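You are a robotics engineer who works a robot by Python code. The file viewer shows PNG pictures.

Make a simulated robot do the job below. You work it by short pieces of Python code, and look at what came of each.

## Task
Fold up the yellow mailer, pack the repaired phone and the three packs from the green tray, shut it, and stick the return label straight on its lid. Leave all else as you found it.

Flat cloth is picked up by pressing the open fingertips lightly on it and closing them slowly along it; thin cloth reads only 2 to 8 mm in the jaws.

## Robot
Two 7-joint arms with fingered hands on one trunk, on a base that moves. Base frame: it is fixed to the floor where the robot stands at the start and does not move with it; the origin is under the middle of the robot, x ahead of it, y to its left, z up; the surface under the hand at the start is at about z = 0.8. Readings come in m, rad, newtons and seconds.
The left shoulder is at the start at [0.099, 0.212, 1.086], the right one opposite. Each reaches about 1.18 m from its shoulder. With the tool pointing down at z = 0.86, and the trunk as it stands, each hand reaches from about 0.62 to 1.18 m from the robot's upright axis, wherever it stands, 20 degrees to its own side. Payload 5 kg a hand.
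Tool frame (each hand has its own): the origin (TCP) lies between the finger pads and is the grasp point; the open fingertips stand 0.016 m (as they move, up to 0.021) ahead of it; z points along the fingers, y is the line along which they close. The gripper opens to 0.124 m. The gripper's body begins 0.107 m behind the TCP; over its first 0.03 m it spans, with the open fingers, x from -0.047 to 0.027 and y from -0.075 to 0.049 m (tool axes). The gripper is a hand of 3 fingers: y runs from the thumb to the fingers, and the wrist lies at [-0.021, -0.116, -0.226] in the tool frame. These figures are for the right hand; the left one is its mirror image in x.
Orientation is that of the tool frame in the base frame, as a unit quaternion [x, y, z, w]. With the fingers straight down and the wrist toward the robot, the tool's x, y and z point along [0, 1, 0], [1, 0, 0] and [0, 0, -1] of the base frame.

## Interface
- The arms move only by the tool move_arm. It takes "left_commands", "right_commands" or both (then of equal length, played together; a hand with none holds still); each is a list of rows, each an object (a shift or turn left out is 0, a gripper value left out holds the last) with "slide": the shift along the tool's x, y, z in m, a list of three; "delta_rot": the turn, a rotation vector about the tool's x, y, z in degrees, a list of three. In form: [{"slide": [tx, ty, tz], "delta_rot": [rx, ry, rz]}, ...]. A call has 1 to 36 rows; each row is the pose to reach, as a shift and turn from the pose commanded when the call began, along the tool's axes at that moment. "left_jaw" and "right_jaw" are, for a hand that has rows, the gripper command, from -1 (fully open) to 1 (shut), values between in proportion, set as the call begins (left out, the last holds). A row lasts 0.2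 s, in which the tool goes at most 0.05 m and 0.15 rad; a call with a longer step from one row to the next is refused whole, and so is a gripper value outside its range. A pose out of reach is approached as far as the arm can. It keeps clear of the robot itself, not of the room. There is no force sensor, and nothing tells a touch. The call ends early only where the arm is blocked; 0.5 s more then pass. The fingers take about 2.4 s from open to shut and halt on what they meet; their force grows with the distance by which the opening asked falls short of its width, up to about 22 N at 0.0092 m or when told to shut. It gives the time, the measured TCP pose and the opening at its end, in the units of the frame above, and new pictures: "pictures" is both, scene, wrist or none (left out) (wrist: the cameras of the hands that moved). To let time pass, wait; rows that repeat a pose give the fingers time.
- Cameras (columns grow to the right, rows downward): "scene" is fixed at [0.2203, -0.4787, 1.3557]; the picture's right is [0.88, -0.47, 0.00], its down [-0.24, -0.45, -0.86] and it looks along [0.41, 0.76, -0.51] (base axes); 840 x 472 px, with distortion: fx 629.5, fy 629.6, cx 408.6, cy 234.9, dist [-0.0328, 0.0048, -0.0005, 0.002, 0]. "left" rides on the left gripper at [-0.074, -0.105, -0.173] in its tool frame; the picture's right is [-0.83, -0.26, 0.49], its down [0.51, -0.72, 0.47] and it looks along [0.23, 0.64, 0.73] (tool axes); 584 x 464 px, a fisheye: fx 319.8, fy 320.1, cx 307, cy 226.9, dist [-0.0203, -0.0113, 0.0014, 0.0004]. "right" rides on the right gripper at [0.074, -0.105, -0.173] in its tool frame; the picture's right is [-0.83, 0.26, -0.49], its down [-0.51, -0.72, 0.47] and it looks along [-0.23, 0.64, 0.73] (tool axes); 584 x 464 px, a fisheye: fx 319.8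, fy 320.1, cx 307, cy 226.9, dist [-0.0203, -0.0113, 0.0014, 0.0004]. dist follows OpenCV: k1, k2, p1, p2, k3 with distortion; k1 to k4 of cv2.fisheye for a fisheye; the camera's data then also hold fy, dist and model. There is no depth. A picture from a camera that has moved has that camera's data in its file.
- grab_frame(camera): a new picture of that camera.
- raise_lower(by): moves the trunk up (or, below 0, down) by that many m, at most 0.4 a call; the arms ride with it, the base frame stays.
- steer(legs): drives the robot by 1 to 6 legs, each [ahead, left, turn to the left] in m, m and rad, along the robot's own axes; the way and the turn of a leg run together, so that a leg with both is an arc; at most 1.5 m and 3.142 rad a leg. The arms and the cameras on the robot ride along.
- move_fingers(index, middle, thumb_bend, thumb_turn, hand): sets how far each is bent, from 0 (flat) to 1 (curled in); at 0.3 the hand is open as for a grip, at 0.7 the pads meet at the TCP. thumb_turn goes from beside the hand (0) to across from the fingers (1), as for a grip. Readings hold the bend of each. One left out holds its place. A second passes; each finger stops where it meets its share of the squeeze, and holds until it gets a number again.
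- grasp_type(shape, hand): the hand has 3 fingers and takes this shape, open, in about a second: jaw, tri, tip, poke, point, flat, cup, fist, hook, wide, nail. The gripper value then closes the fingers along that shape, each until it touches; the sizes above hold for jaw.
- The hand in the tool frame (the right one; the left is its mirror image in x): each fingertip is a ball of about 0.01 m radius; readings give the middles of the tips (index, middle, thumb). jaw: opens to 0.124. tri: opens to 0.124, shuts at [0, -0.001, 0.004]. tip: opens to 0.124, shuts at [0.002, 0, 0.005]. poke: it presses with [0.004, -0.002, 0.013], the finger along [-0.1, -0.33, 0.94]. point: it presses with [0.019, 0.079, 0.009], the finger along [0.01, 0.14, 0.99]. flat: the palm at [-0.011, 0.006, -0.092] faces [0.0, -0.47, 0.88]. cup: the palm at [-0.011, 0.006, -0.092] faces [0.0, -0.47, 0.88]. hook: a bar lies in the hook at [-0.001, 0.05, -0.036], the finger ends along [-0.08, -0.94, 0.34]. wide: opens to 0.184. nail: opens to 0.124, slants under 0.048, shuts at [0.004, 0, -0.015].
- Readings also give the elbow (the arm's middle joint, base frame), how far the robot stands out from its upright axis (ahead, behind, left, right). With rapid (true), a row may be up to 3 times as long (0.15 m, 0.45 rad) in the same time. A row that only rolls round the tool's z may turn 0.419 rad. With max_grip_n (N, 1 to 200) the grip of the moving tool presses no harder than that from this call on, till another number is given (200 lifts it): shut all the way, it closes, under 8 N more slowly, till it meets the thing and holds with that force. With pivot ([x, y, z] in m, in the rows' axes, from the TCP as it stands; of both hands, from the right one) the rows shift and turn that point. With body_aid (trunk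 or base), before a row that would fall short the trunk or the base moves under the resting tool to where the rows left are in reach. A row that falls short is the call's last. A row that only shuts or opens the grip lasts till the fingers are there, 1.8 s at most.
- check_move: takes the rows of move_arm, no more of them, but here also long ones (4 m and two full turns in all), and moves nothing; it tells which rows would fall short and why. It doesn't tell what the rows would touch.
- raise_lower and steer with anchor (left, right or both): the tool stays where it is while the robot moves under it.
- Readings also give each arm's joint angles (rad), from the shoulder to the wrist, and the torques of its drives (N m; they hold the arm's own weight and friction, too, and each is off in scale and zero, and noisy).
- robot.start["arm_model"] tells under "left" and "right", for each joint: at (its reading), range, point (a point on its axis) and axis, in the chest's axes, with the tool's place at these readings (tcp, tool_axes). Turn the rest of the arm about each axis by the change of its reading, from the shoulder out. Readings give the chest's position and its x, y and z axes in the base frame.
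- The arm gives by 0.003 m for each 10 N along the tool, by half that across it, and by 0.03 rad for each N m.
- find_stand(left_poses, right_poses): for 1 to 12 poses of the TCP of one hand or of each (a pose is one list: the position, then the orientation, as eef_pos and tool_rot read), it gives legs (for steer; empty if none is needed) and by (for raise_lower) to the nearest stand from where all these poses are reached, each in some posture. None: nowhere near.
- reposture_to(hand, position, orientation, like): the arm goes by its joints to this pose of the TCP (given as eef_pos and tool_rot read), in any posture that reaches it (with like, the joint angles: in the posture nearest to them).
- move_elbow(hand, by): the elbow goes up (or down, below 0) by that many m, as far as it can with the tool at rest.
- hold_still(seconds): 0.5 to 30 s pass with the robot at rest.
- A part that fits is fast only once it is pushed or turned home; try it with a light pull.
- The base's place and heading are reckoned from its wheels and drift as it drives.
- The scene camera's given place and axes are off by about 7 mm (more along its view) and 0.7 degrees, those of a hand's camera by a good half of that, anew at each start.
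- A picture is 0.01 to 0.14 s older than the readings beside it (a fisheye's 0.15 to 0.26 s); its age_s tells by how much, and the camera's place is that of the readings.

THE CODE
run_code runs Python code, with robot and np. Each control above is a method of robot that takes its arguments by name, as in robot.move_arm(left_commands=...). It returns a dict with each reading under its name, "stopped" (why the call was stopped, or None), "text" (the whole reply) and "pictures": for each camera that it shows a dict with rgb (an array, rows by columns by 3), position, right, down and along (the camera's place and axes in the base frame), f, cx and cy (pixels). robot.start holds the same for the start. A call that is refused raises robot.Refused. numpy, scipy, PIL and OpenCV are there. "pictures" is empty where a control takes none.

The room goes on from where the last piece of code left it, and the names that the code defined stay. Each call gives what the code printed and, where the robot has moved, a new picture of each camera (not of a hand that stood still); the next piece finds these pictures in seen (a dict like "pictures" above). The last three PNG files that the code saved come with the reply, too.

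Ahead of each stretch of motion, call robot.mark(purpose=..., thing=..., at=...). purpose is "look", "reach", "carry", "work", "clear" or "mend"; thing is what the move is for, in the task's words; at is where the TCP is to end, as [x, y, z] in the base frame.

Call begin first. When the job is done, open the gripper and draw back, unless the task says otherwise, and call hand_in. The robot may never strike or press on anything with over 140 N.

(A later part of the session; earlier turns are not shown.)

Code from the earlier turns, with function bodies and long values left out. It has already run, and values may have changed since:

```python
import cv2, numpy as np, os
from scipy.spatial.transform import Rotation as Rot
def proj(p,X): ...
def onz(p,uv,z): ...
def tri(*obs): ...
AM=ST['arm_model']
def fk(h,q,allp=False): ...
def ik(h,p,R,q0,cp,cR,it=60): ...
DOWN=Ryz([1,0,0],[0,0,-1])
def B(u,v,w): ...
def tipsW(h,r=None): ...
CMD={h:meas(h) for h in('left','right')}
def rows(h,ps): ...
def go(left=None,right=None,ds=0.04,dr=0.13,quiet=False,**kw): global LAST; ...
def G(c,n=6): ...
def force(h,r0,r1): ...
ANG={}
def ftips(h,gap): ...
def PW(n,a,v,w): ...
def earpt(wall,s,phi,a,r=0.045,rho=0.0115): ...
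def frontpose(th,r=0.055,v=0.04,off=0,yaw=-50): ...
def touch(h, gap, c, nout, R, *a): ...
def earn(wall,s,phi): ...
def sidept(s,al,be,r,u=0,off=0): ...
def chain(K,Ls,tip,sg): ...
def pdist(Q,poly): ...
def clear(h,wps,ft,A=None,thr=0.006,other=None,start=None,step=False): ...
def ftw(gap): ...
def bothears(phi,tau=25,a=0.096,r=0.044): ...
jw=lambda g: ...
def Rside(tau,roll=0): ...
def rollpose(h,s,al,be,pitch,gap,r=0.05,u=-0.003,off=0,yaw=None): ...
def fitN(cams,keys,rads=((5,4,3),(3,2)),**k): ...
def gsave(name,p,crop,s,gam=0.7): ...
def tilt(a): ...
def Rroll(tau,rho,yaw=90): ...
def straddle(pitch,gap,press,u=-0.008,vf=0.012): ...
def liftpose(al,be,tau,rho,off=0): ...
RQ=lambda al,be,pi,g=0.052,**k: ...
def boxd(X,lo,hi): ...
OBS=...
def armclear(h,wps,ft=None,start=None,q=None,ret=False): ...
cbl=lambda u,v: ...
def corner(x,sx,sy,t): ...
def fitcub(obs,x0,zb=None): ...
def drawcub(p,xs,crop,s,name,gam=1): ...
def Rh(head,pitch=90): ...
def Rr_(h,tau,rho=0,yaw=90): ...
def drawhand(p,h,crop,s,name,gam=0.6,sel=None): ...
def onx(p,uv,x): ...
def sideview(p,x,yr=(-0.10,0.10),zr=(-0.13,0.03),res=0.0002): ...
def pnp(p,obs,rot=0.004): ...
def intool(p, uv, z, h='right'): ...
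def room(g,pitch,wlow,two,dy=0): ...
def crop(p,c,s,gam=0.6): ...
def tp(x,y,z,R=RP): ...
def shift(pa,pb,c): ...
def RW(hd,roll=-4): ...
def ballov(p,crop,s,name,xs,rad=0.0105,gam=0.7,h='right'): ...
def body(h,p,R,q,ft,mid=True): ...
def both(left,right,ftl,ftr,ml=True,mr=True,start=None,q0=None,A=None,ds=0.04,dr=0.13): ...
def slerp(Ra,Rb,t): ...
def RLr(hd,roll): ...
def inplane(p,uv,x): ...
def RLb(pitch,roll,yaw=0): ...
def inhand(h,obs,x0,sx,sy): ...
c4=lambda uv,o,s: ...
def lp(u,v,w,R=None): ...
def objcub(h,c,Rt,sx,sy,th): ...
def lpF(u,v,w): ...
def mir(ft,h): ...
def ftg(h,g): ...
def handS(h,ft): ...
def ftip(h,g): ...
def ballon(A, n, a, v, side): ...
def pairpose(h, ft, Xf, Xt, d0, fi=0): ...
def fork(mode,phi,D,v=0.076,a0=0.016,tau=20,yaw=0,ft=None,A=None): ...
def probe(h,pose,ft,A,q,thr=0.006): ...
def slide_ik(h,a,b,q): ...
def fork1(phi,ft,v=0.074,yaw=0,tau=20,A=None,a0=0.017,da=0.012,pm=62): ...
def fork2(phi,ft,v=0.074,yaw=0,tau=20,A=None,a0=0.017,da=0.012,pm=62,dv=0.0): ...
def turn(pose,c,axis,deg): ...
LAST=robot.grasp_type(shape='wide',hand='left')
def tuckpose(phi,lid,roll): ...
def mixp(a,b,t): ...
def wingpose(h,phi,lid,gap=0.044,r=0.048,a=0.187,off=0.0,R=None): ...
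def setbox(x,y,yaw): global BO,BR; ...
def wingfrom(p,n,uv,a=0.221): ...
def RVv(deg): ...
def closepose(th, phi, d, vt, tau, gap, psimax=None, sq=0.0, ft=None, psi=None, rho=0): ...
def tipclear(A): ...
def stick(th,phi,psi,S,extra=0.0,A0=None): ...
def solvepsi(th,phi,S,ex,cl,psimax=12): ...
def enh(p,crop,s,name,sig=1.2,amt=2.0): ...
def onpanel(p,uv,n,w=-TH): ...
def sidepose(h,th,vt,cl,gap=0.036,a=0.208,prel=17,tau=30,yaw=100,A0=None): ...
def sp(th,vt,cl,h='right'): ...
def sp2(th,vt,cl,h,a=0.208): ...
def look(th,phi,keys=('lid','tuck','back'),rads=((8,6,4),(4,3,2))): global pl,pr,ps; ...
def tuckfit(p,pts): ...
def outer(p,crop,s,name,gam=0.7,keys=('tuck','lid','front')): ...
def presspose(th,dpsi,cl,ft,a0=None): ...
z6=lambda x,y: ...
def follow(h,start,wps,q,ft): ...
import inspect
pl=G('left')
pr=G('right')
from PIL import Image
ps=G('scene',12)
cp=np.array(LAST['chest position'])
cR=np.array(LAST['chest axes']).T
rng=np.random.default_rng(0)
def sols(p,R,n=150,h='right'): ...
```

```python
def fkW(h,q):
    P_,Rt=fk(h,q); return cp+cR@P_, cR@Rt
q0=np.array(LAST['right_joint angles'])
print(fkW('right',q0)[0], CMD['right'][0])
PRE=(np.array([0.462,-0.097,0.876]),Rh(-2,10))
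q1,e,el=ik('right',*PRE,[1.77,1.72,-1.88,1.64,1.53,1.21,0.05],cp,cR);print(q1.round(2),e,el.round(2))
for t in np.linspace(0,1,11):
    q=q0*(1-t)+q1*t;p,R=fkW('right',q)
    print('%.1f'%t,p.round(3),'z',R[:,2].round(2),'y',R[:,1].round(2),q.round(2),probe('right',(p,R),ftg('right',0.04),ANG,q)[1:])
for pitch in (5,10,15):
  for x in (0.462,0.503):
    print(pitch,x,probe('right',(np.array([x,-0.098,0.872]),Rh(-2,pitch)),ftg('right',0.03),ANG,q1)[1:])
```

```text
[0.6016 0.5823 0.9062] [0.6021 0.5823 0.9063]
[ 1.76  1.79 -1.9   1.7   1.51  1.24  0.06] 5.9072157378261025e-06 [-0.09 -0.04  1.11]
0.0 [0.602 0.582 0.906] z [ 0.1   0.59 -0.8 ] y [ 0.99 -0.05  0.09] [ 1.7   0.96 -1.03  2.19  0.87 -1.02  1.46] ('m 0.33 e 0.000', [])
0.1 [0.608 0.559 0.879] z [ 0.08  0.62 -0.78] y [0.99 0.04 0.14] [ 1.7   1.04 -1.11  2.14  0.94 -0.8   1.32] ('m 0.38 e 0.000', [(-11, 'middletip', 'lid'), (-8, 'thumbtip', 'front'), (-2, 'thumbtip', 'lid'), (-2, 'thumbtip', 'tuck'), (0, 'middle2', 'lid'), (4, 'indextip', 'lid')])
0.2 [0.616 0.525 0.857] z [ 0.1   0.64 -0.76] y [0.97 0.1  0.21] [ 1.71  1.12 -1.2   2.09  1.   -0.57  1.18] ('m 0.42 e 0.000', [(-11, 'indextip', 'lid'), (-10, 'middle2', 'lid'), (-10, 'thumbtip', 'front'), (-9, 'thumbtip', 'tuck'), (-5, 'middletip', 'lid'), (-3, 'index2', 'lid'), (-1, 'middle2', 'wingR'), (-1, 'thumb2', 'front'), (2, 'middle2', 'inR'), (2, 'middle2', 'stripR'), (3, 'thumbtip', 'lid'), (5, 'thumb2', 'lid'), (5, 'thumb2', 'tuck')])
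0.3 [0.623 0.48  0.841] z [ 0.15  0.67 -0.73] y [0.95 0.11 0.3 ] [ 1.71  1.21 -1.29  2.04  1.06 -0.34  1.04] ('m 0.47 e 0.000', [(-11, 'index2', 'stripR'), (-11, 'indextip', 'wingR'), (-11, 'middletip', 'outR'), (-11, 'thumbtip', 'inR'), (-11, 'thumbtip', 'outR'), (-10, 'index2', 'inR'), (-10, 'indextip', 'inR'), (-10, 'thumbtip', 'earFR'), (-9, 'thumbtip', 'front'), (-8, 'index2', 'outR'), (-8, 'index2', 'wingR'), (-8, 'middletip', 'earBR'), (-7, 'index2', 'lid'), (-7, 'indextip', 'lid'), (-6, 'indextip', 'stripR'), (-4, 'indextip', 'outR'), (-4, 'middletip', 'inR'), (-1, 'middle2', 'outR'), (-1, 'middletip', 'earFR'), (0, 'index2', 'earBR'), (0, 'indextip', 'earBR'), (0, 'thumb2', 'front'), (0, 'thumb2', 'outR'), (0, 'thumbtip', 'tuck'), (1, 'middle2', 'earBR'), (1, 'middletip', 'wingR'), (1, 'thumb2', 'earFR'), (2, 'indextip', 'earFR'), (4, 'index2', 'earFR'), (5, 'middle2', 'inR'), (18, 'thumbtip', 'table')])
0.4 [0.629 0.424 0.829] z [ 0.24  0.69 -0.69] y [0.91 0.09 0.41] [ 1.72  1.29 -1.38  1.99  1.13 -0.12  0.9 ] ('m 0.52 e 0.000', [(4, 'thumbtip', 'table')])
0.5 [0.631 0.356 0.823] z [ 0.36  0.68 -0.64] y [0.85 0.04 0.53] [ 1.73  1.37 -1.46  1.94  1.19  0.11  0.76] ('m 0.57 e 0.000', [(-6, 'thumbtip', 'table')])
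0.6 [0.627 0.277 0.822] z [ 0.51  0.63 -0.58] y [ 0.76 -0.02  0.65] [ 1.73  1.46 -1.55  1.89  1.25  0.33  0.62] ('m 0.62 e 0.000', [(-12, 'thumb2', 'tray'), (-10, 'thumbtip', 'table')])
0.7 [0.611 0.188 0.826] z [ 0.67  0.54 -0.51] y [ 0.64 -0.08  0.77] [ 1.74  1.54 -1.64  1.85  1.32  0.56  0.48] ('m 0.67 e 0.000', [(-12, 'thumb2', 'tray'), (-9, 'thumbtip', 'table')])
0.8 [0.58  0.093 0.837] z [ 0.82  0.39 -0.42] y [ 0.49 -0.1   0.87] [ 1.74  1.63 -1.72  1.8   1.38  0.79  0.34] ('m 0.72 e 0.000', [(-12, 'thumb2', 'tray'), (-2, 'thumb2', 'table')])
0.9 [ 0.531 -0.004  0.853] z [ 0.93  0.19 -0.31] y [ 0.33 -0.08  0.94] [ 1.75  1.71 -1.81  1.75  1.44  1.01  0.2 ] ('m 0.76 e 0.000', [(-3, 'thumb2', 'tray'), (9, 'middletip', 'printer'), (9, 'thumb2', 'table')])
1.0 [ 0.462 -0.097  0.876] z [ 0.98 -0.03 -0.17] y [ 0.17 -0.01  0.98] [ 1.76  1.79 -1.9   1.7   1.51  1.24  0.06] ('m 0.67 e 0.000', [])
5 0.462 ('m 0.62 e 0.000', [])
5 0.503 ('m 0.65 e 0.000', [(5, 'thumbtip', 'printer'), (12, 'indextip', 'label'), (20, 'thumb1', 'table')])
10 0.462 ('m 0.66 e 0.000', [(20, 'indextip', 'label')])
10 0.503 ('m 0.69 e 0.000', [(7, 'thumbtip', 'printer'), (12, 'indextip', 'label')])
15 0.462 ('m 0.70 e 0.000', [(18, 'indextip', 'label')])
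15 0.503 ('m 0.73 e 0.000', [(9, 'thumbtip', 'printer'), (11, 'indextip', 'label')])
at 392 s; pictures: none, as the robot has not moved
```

```python
from scipy.interpolate import CubicSpline
from scipy.optimize import least_squares
def jpath(h,q0,q1,pts,ts,n,wfun=lambda t:t):
    cs=CubicSpline(ts,pts,bc_type='natural');out=[];qs=[]
    for t in np.linspace(0,1,n+1)[1:]:
        ql=q0*(1-t)+q1*t; s=wfun(t); qw=q0[4:]*(1-s)+q1[4:]*s
        f=lambda a:np.r_[(fkW(h,np.r_[a,qw])[0]-cs(t))*100,(a-ql[:4])*0.05]
        a=least_squares(f,ql[:4]).x;q=np.r_[a,qw];qs.append(q);out.append(fkW(h,q))
    return out,qs
p0=fkW('right',q0)[0]
PP,QQ=jpath('right',q0,q1,[p0,[0.575,0.50,0.945],[0.50,0.25,0.955],[0.452,0.0,0.905],PRE[0]],[0,0.17,0.5,0.83,1],22)
PP[-1]=PRE
prev=CMD['right']
for (p,R),q in zip(PP,QQ):
    print(p.round(3),'step %.3f %.2f'%(np.linalg.norm(p-prev[0]),Rot.from_matrix(prev[1].T@R).magnitude()),q.round(2),probe('right',(p,R),ftg('right',0.04),ANG,q)[1:]);prev=(p,R)
r=robot.check_move(right_commands=rows('right',PP+[(np.array([0.503,-0.098,0.872]),Rh(-2,10))]));print(r['text']);print(r.keys())
```

```text
[0.595 0.562 0.918] step 0.024 0.07 [ 1.71  1.03 -1.05  2.21  0.9  -0.92  1.4 ] ('m 0.31 e 0.000', [])
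[0.588 0.541 0.929] step 0.025 0.07 [ 1.73  1.11 -1.07  2.22  0.93 -0.82  1.34] ('m 0.29 e 0.000', [])
[0.581 0.519 0.939] step 0.026 0.07 [ 1.75  1.19 -1.09  2.24  0.96 -0.71  1.27] ('m 0.27 e 0.000', [])
[0.573 0.493 0.947] step 0.028 0.06 [ 1.76  1.27 -1.12  2.25  0.99 -0.61  1.21] ('m 0.26 e 0.000', [])
[0.564 0.464 0.953] step 0.031 0.06 [ 1.78  1.36 -1.15  2.27  1.02 -0.51  1.14] ('m 0.25 e 0.000', [])
[0.554 0.432 0.958] step 0.033 0.05 [ 1.79  1.44 -1.18  2.27  1.05 -0.41  1.08] ('m 0.24 e 0.000', [])
[0.543 0.399 0.96 ] step 0.036 0.05 [ 1.8   1.53 -1.22  2.28  1.07 -0.3   1.02] ('m 0.23 e 0.000', [])
[0.533 0.363 0.961] step 0.037 0.05 [ 1.8   1.62 -1.26  2.28  1.1  -0.2   0.95] ('m 0.23 e 0.000', [])
[0.522 0.326 0.961] step 0.039 0.06 [ 1.8   1.7  -1.31  2.27  1.13 -0.1   0.89] ('m 0.24 e 0.000', [])
[0.511 0.288 0.958] step 0.039 0.06 [ 1.8   1.78 -1.36  2.26  1.16  0.01  0.83] ('m 0.25 e 0.000', [])
[0.5   0.25  0.955] step 0.040 0.07 [ 1.8   1.84 -1.41  2.25  1.19  0.11  0.76] ('m 0.27 e 0.000', [])
[0.49  0.212 0.95 ] step 0.039 0.07 [ 1.79  1.89 -1.46  2.22  1.22  0.21  0.7 ] ('m 0.29 e 0.000', [])
[0.48  0.175 0.945] step 0.039 0.07 [ 1.78  1.94 -1.51  2.19  1.25  0.31  0.63] ('m 0.32 e 0.000', [])
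[0.472 0.139 0.938] step 0.038 0.08 [ 1.77  1.96 -1.56  2.16  1.28  0.42  0.57] ('m 0.36 e 0.000', [])
[0.464 0.104 0.931] step 0.037 0.08 [ 1.77  1.98 -1.61  2.12  1.31  0.52  0.51] ('m 0.40 e 0.000', [])
[0.458 0.07  0.923] step 0.035 0.08 [ 1.76  1.98 -1.65  2.07  1.33  0.62  0.44] ('m 0.44 e 0.000', [])
[0.454 0.038 0.915] step 0.033 0.09 [ 1.75  1.97 -1.7   2.02  1.36  0.73  0.38] ('m 0.49 e 0.000', [])
[0.452 0.008 0.907] step 0.031 0.09 [ 1.75  1.95 -1.74  1.97  1.39  0.83  0.31] ('m 0.55 e 0.000', [])
[ 0.452 -0.021  0.899] step 0.029 0.09 [ 1.75  1.93 -1.78  1.91  1.42  0.93  0.25] ('m 0.61 e 0.000', [])
[ 0.455 -0.047  0.891] step 0.028 0.10 [ 1.75  1.89 -1.82  1.84  1.45  1.03  0.19] ('m 0.67 e 0.000', [])
[ 0.458 -0.072  0.884] step 0.027 0.10 [ 1.75  1.84 -1.86  1.77  1.48  1.14  0.12] ('m 0.71 e 0.000', [])
[ 0.462 -0.097  0.876] step 0.026 0.11 [ 1.76  1.79 -1.9   1.7   1.51  1.24  0.06] ('m 0.67 e 0.000', [])
every row is in reach
right fingertips at the last pose, as now bent (base frame): [[0.514, -0.089, 0.907], [0.513, -0.114, 0.906], [0.499, -0.098, 0.835]]
dict_keys(['stopped', 'text', 'every row is in reach', 'right fingertips at the last pose, as now bent (base frame)', 'pictures'])
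at 392 s; pictures: scene
```

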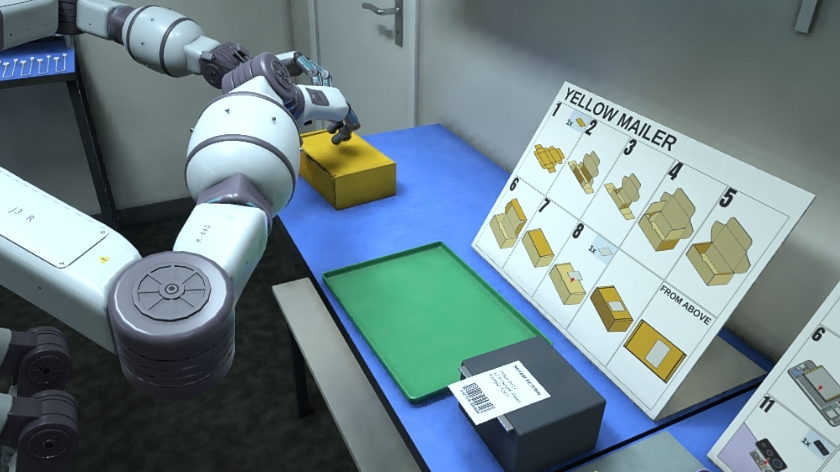

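```python
PRE=(np.array([0.456,-0.097,0.876]),Rh(-2,10))
q1,e,el=ik('right',*PRE,q1,cp,cR)
PP,QQ=jpath('right',q0,q1,[p0,[0.575,0.50,0.945],[0.50,0.25,0.95],[0.450,0.0,0.902],PRE[0]],[0,0.14,0.49,0.84,1],19)
PP[-1]=PRE
prev=CMD['right'];st=[]
for (p,R),q in zip(PP,QQ):
    st.append((round(np.linalg.norm(p-prev[0]),3),round(Rot.from_matrix(prev[1].T@R).magnitude(),2),probe('right',(p,R),ftg('right',0.04),ANG,q)[2]));prev=(p,R)
print(st)
PICK=(np.array([0.503,-0.098,0.872]),Rh(-2,10))
back=[PICK,(PICK[0]+[-0.01,0,0.04],Rh(-2,10)),(np.array([0.53,0.2,0.95]),Rh(0,15)),(B(-0.04,-0.05,0.14),Rh(2.3,25)),(B(-0.025,-0.02,0.105),Rh(2.3,28)),(B(-0.07,-0.02,0.10),Rh(2.3,28))]
r=robot.check_move(right_commands=rows('right',PP+back));print(r['text'])
q=q1;s=PRE
for w in back:
    q,m=follow('right',s,[w],q,ftg('right',0.0));s=w;print(q.round(2),m,ik('right',*w,q,cp,cR)[2].round(2))
```

```text
[(np.float64(0.036), 0.09, []), (np.float64(0.036), 0.09, []), (np.float64(0.036), 0.08, []), (np.float64(0.037), 0.06, []), (np.float64(0.038), 0.06, []), (np.float64(0.039), 0.05, []), (np.float64(0.04), 0.05, []), (np.float64(0.041), 0.06, []), (np.float64(0.042), 0.07, []), (np.float64(0.042), 0.07, []), (np.float64(0.041), 0.08, []), (np.float64(0.041), 0.09, []), (np.float64(0.04), 0.09, []), (np.float64(0.039), 0.1, []), (np.float64(0.037), 0.1, []), (np.float64(0.035), 0.11, []), (np.float64(0.034), 0.11, []), (np.float64(0.033), 0.12, []), (np.float64(0.032), 0.13, [])]
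every row is in reach
right fingertips at the last pose, as now bent (base frame): [[0.599, 0.571, 0.932], [0.6, 0.546, 0.931], [0.564, 0.561, 0.869]]
[ 1.77  1.72 -1.88  1.64  1.53  1.21  0.05] 0.68 [-0.06 -0.04  1.09]
[ 1.79  1.8  -1.82  1.7   1.51  1.13  0.06] 0.71 [-0.09 -0.04  1.11]
[ 1.85  1.7  -1.76  2.3   1.96  1.04 -0.72] 0.21 [-0.05 -0.04  1.09]
[ 1.92  0.94 -1.68  2.37  2.55  1.44 -1.43] 0.09 [0.27 0.07 1.  ]
[ 1.89  0.86 -1.69  2.3   2.58  1.47 -1.43] 0.18 [0.3  0.1  0.98]
[ 1.86  0.88 -1.71  2.39  2.53  1.54 -1.46] 0.12 [0.29 0.09 0.97]
at 392 s; pictures: scene
```

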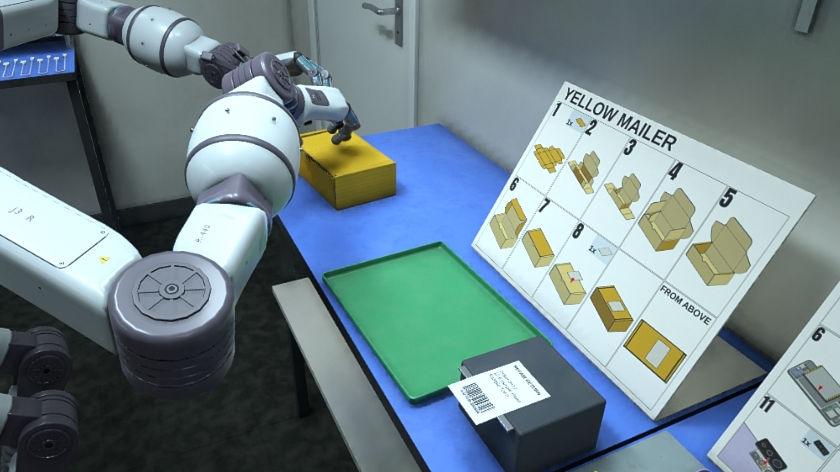

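```python
robot.mark(purpose='reach',thing='return label',at=[0.503,-0.098,0.872])
go(right=[(p,R,0.049) for p,R in PP],dr=0.145,right_jaw=jw(0.04),max_grip_n=10)
print(LAST['text'])
ps=G('scene');pr=G('right')
enh(ps,(380,300,640,472),5,'s.png')
Image.fromarray(pr['rgb'].astype(np.uint8)).resize((1168,928),Image.LANCZOS).save('r.png')
```

```text
t 396.2 stopped: None
right tcp [ 0.4577 -0.0952  0.8765] B [-0.2165 -0.671   0.074 ] err mm [1.7 1.8 0.5] rot err deg [-0.17 -0.01  0.06] gap 0.0398 bend [0.57, 0.57, 0.57, 1.0]
   tipsB [[-0.2061, -0.6628, 0.1027], [-0.2083, -0.6868, 0.1033], [-0.2195, -0.6711, 0.0441]] q [2.592, 1.979, -2.412, 1.7, 1.196, 0.927, 0.14] tau [3.24, -11.32, 15.46, 1.43, 0.56, 1.31, -0.12] elbow [-0.1684, -0.0134, 1.0006]
clock: 396.2
left_eef_pos: [0.6396, 0.7195, 0.9196]
left_tool_rot: [0.761, 0.425, -0.168, 0.46]
left_finger_gap: 0.0328
left_shape: wide
left_bend: [0.6, 0.59, 0.6, 1.0]
left_fingertips: [[-0.0089, 0.0257, 0.0036], [0.0164, 0.0264, 0.0048], [0.0003, -0.0275, 0.0036]]
left_joint angles: [2.133, 1.061, -1.773, 1.95, 1.225, 0.154, 0.918]
left_joint torques: [21.46, 0.87, 31.39, 0.72, 0.14, 2.22, -0.08]
left_elbow: [0.2333, 1.2624, 1.0635]
right_eef_pos: [0.4577, -0.0952, 0.8765]
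right_tool_rot: [0.55, 0.533, 0.446, 0.463]
right_finger_gap: 0.0398
right_shape: wide
right_bend: [0.57, 0.57, 0.57, 1.0]
right_fingertips: [[0.0089, 0.03, 0.0047], [-0.0152, 0.0304, 0.0042], [-0.0002, -0.03, 0.0023]]
right_joint angles: [2.592, 1.979, -2.412, 1.7, 1.196, 0.927, 0.14]
right_joint torques: [3.24, -11.32, 15.46, 1.43, 0.56, 1.31, -0.12]
right_elbow: [-0.1684, -0.0134, 1.0006]
right joints allow a turn about the tool's z of: [1.571, -4.014]
trunk travel left (down, up): [-0.275, 0.288]
robot x, y, heading: [-0.1244, 0.6457, 0.001]
stands out: [0.836, 0.297, 0.698, 0.824]
chest position: [-0.0412, 0.6474, 1.1023]
chest axes: [[0.8088, 0.0024, -0.5881], [-0.003, 1.0, 0.0], [0.5881, 0.0018, 0.8088]]
at 396 s; pictures: scene, right, s.png, r.png
```

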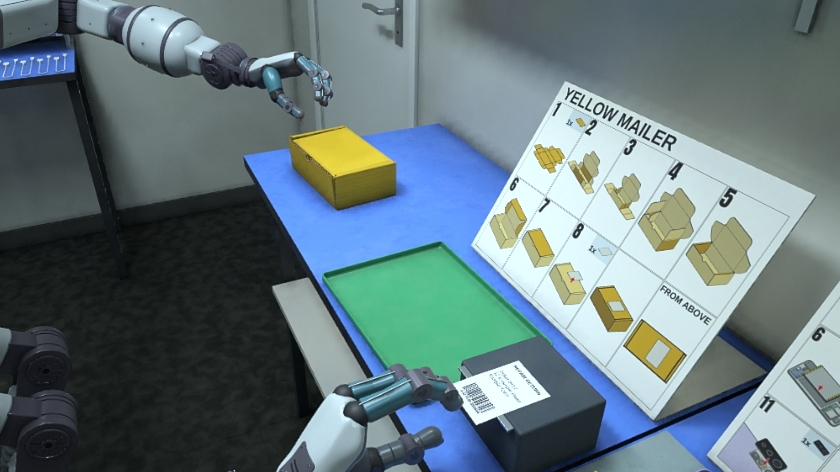

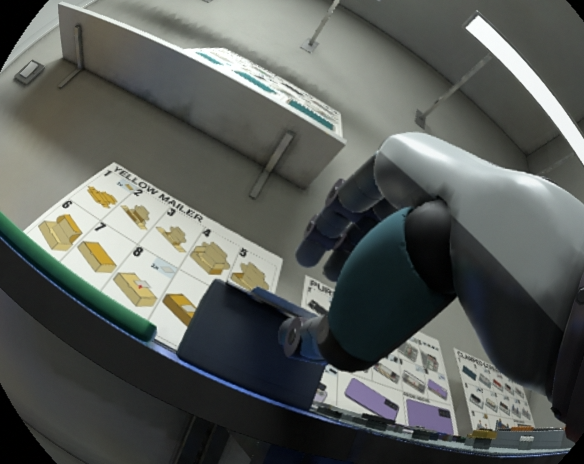

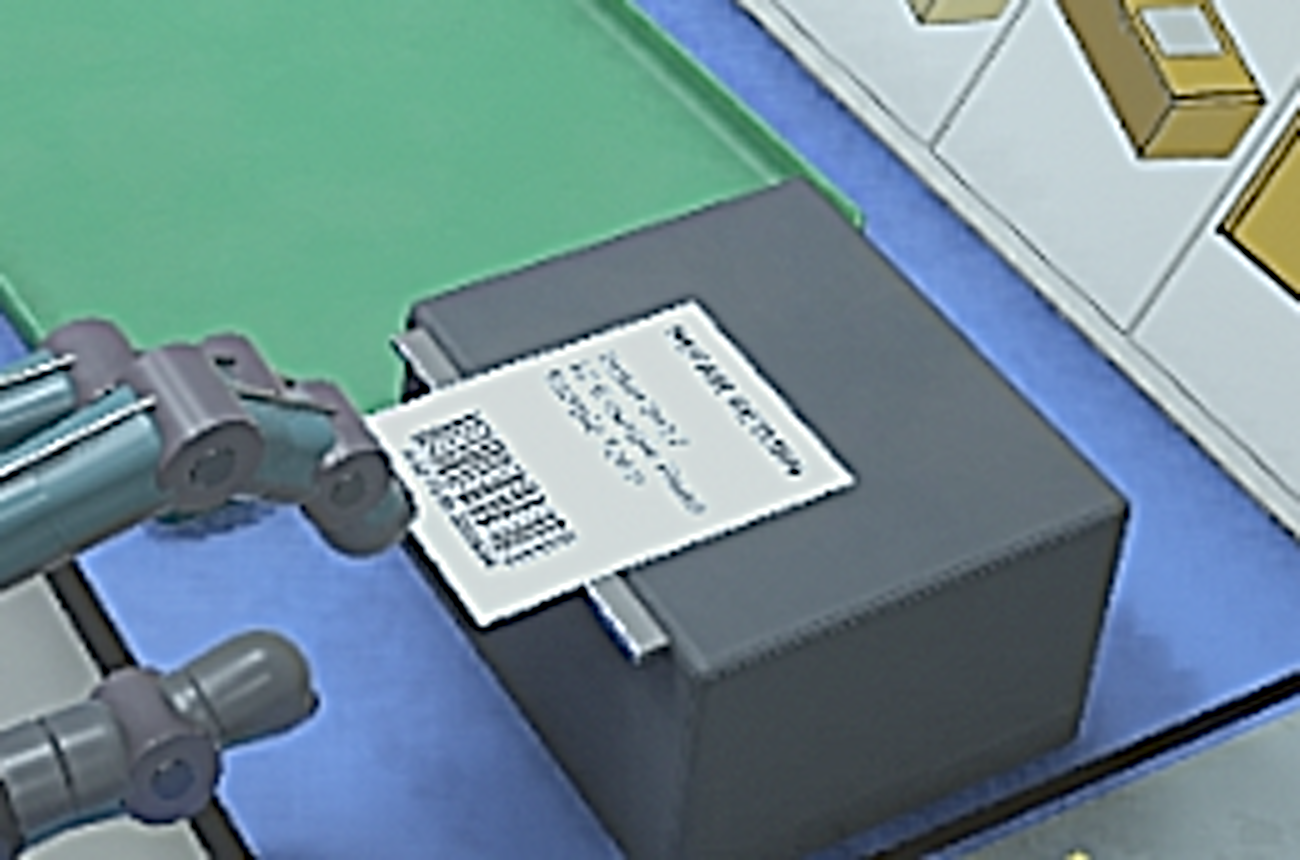

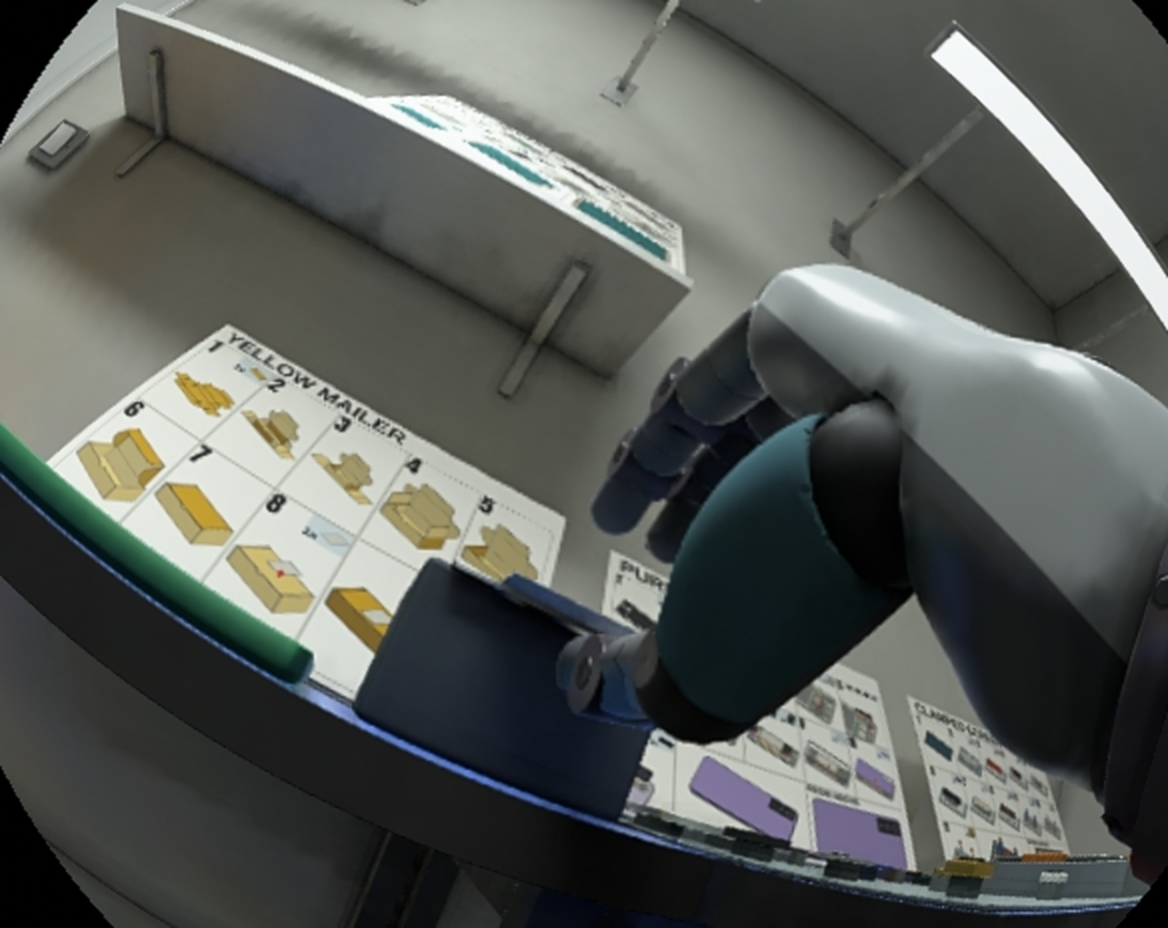

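```python
pr=G('right',10)
gsave('r.png',pr,(200,230,360,370),8,0.6)
print(tipsW('right').round(4))
print('tips in right',proj(pr,tipsW('right')).round(1),'in scene',proj(ps,tipsW('right')).round(1))
print('tips in scene crop',((proj(ps,tipsW('right'))-[380,300]+0.5)*5).round(0))
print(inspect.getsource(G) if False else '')
```

```text
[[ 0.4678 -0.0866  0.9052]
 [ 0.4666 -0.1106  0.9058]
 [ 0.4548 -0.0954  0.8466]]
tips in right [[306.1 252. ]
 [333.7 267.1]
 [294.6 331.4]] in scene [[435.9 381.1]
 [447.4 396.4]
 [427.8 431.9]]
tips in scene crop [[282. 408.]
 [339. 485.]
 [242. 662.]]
at 396 s; pictures: r.png
```

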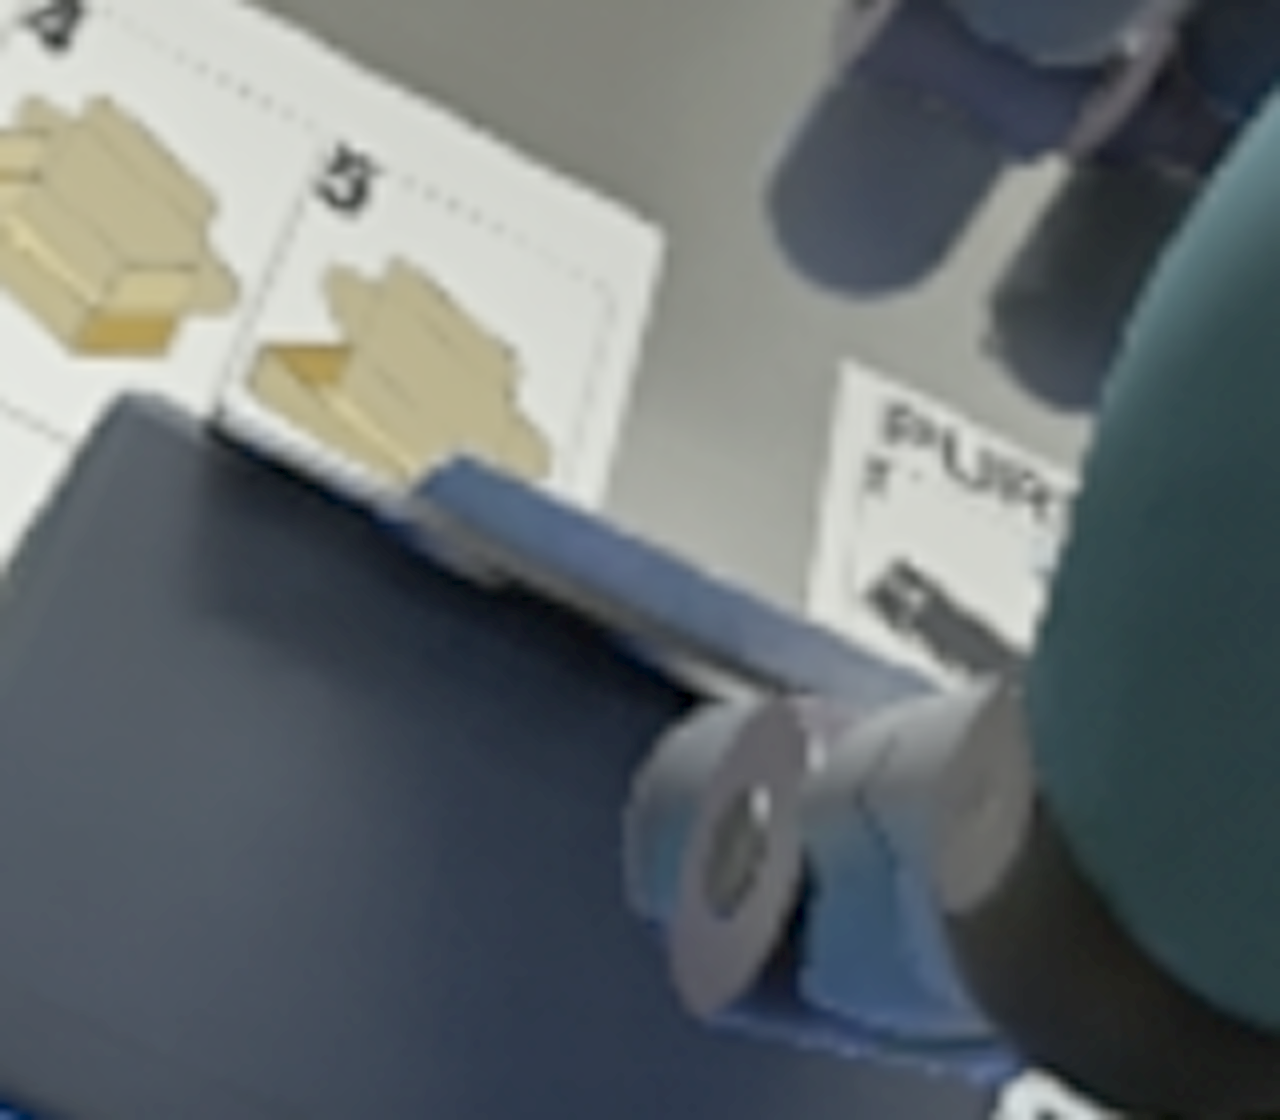

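```python
cs=np.array([(139,449),(709,238),(971,530),(374,765)])/8-0.5+[430,330]
for os_,or_ in [((0,0),(0,0)),((4.4,3.4),(0,0)),((4.4,3.4),(1,3))]:
    X,res=tri((ps,cs[0]-os_),(pr,np.array([257.25,286.1])-or_));print(X.round(4),res)
    C=onz(ps,cs-os_,X[2]);print('  ',C.round(4).tolist(),'centre',C.mean(0).round(4),'len',np.linalg.norm(C[1]-C[0]).round(4),np.linalg.norm(C[2]-C[3]).round(4),'wid',np.linalg.norm(C[3]-C[0]).round(4),np.linalg.norm(C[2]-C[1]).round(4),'yaw',np.degrees(np.arctan2(*(C[1]+C[2]-C[0]-C[3])[1::-1])).round(2),np.degrees(np.arctan2(*(C[0]+C[1]-C[2]-C[3])[1::-1])).round(2)-90)
    bar=onz(ps,np.array([(224,301),(622,803),(668,788)])/8-0.5+[430,330]-os_,X[2]-0.002);print('   bar',bar.round(4).tolist())
print(ps['position'],ps['along'],ps.keys())
```

```text
[ 0.4925 -0.0704  0.8731] [array([0.2, 0.3]), array([-0.2, -0.5])]
   [[0.4926, -0.0699, 0.8731], [0.5857, -0.0725, 0.8731], [0.5818, -0.1347, 0.8731], [0.4896, -0.1309, 0.8731]] centre [ 0.5374 -0.102   0.8731] len 0.0931 0.0922 wid 0.0611 0.0623 yaw -1.98 -3.200000000000003
   bar [[0.5194, -0.0491, 0.8711], [0.5146, -0.1493, 0.8711], [0.5211, -0.15, 0.8711]]
[ 0.4896 -0.0678  0.8738] [array([1.1, 2.5]), array([-1.5, -3.7])]
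   [[0.4906, -0.0639, 0.8738], [0.5841, -0.0662, 0.8738], [0.5802, -0.1291, 0.8738], [0.4877, -0.1256, 0.8738]] centre [ 0.5357 -0.0962  0.8738] len 0.0935 0.0926 wid 0.0618 0.0631 yaw -1.77 -3.0999999999999943
   bar [[0.5175, -0.0428, 0.8718], [0.5128, -0.1441, 0.8718], [0.5194, -0.1449, 0.8718]]
[ 0.4896 -0.067   0.8747] [array([0.7, 1.5]), array([-0.9, -2.3])]
   [[0.4902, -0.0647, 0.8747], [0.5835, -0.0669, 0.8747], [0.5796, -0.1297, 0.8747], [0.4873, -0.1263, 0.8747]] centre [ 0.5351 -0.0969  0.8747] len 0.0933 0.0924 wid 0.0617 0.063 yaw -1.77 -3.0999999999999943
   bar [[0.5169, -0.0436, 0.8727], [0.5123, -0.1447, 0.8727], [0.5188, -0.1455, 0.8727]]
[ 0.2158 -0.484   1.3594] [ 0.4138  0.7511 -0.5144] dict_keys(['position', 'right', 'down', 'along', 'f', 'cx', 'cy', 'fy', 'dist', 'model', 'age_s', 'rgb'])
at 396 s; pictures: none, as the robot has not moved
```

```python
cp=np.array(LAST['chest position']);cR=np.array(LAST['chest axes']).T
PICK=(np.array([0.4975,-0.0978,0.874]),Rh(-2,4))
print(probe('right',PICK,ftg('right',0.02),ANG,np.array(LAST['right_joint angles']))[1:])
robot.mark(purpose='reach',thing='return label',at=PICK[0].tolist())
go(right=[(PICK[0],PICK[1],0.015)],right_jaw=jw(0.02))
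print(tipsW('right').round(4))
ps=G('scene');pr=G('right')
enh(ps,(380,300,640,472),5,'s.png')
gsave('r.png',pr,(200,200,400,370),6,0.6)
```

```text
('m 0.00 e 0.000', [(7, 'thumbtip', 'label'), (9, 'thumbtip', 'printer')])
t 397.3 stopped: None
right tcp [ 0.498  -0.0979  0.873 ] B [-0.1764 -0.6753  0.0705] err mm [ 0.5 -0.1 -1. ] rot err deg [-0.13  0.3  -0.23] gap 0.0228 bend [0.63, 0.63, 0.63, 1.0]
   tipsB [[-0.1692, -0.6663, 0.0901], [-0.1703, -0.6919, 0.0902], [-0.1749, -0.6751, 0.0488]] q [2.464, 1.763, -2.475, 1.604, 1.424, 1.215, 0.054] tau [9.63, -7.06, 14.41, -1.37, 0.54, 1.21, -0.13] elbow [-0.0834, -0.0386, 1.0428]
[[ 0.5049 -0.0886  0.8926]
 [ 0.5048 -0.1142  0.8927]
 [ 0.4995 -0.0976  0.8513]]
at 397 s; pictures: scene, right, s.png, r.png
```

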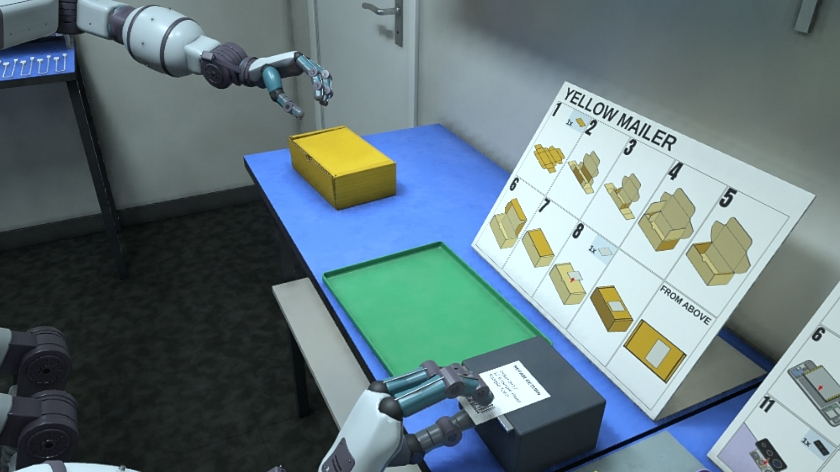

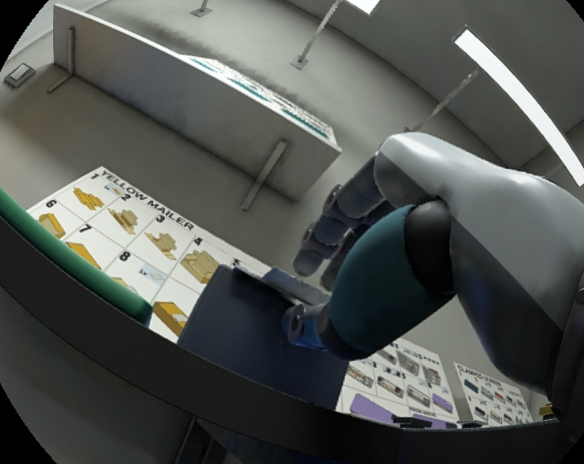

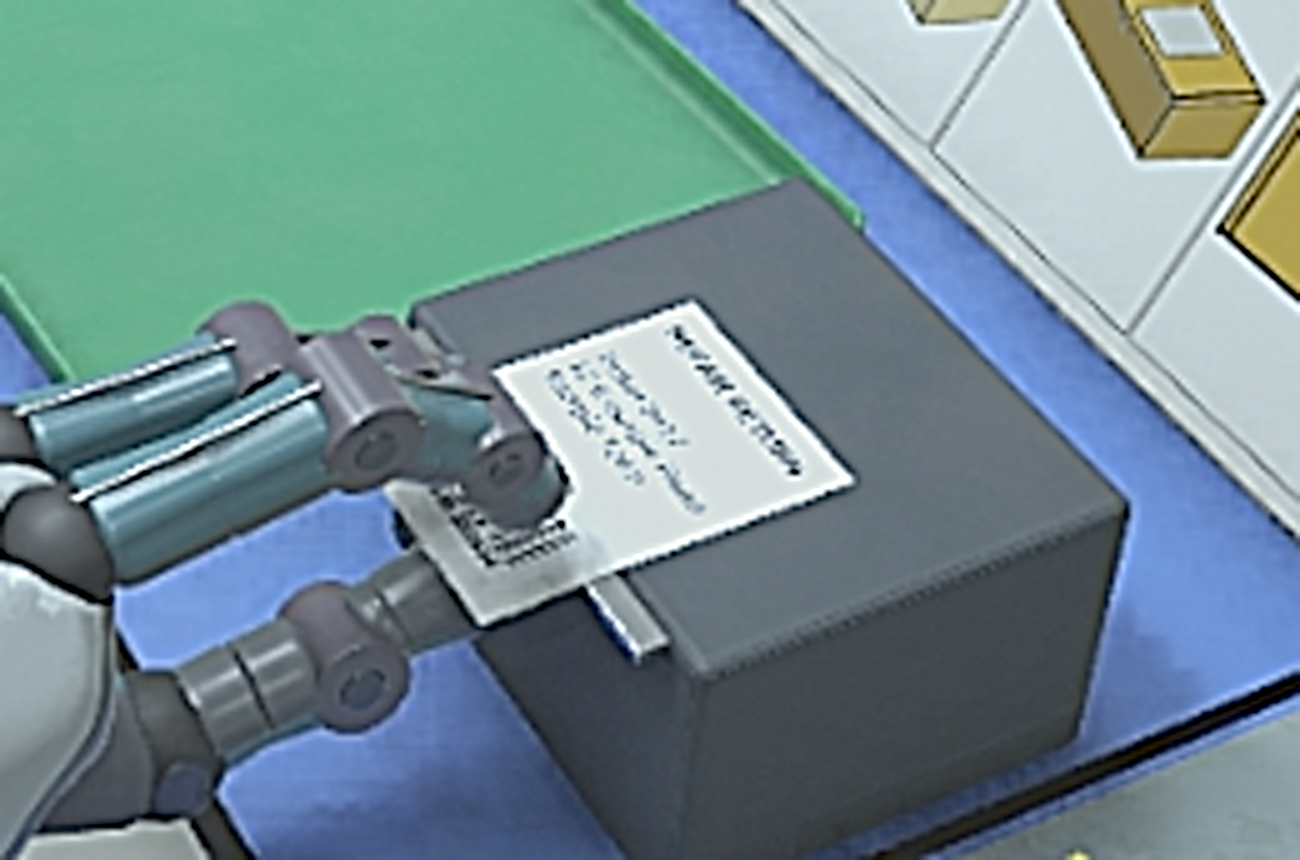

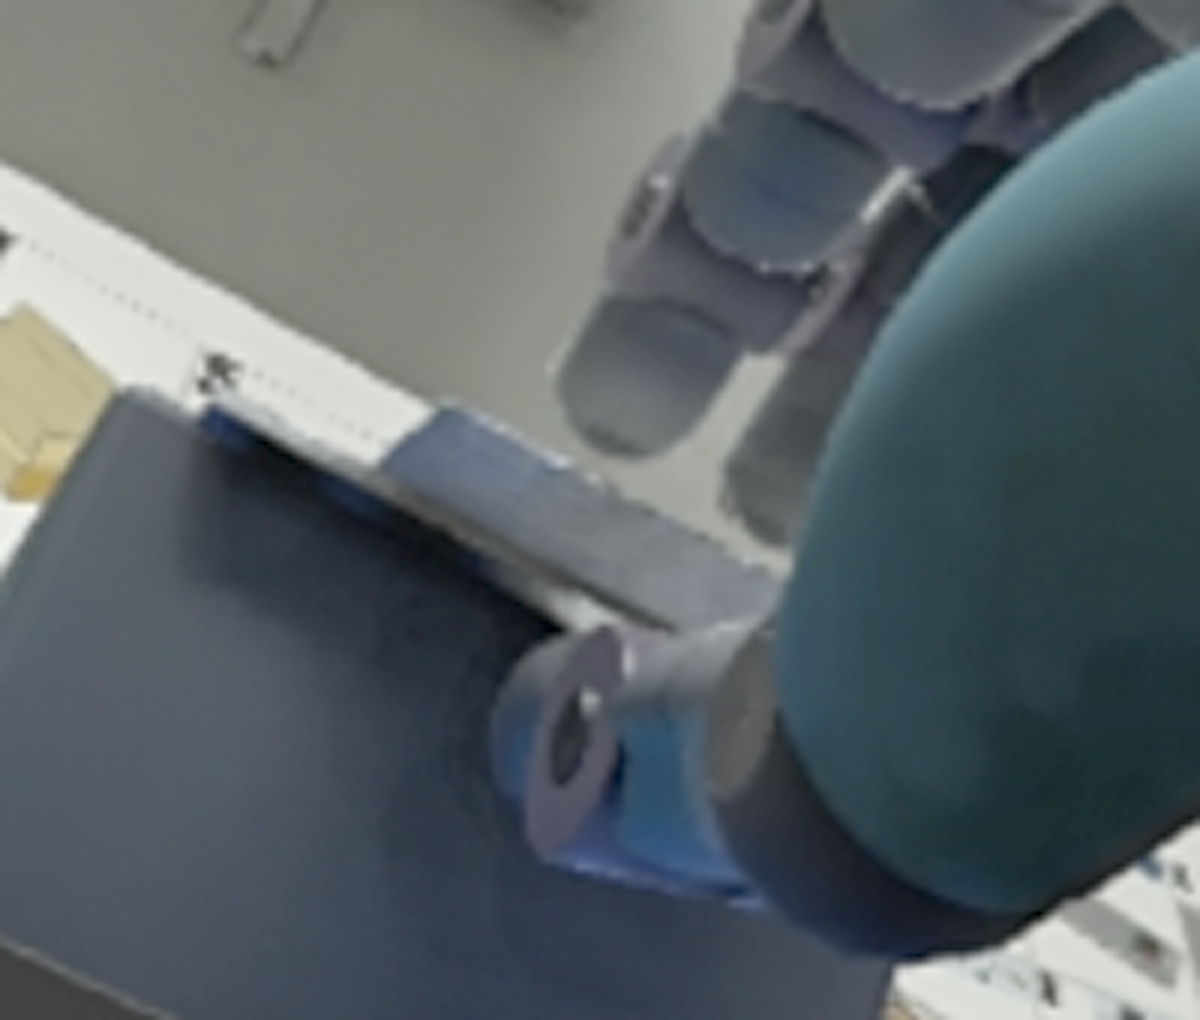

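```python
robot.mark(purpose='reach',thing='return label',at=(PICK[0]+[0,0,0.003]).tolist())
r0=LAST
P2=(PICK[0]+[0,0,0.003],PICK[1])
go(right=[P2]*5,right_jaw=1,max_grip_n=10)
print(tipsW('right').round(4),LAST['right_fingertips'],force('right',r0,LAST))
ps=G('scene');pr=G('right')
enh(ps,(380,300,640,472),5,'s.png')
gsave('r.png',pr,(200,200,400,370),6,0.6)
```

```text
t 398.9 stopped: None
right tcp [ 0.4984 -0.0965  0.8757] B [-0.1759 -0.6739  0.0732] err mm [ 0.9  1.3 -1.3] rot err deg [-0.13  0.3  -0.23] gap 0.0 bend [0.7, 0.7, 0.7, 1.0]
   tipsB [[-0.1706, -0.6653, 0.0813], [-0.1715, -0.6905, 0.0813], [-0.174, -0.6741, 0.0624]] q [2.44, 1.763, -2.449, 1.609, 1.428, 1.213, 0.051] tau [8.71, -6.03, 12.9, -1.39, 0.44, 1.32, -0.14] elbow [-0.0837, -0.0383, 1.0395]
[[ 0.5034 -0.0877  0.8838]
 [ 0.5035 -0.1129  0.8838]
 [ 0.5003 -0.0966  0.8649]] [[0.009, 0.0084, 0.004], [-0.0162, 0.0085, 0.0051], [0.0, -0.0106, 0.0027]] [-2.6  0.5 -1. ]
at 399 s; pictures: scene, right, s.png, r.png
```

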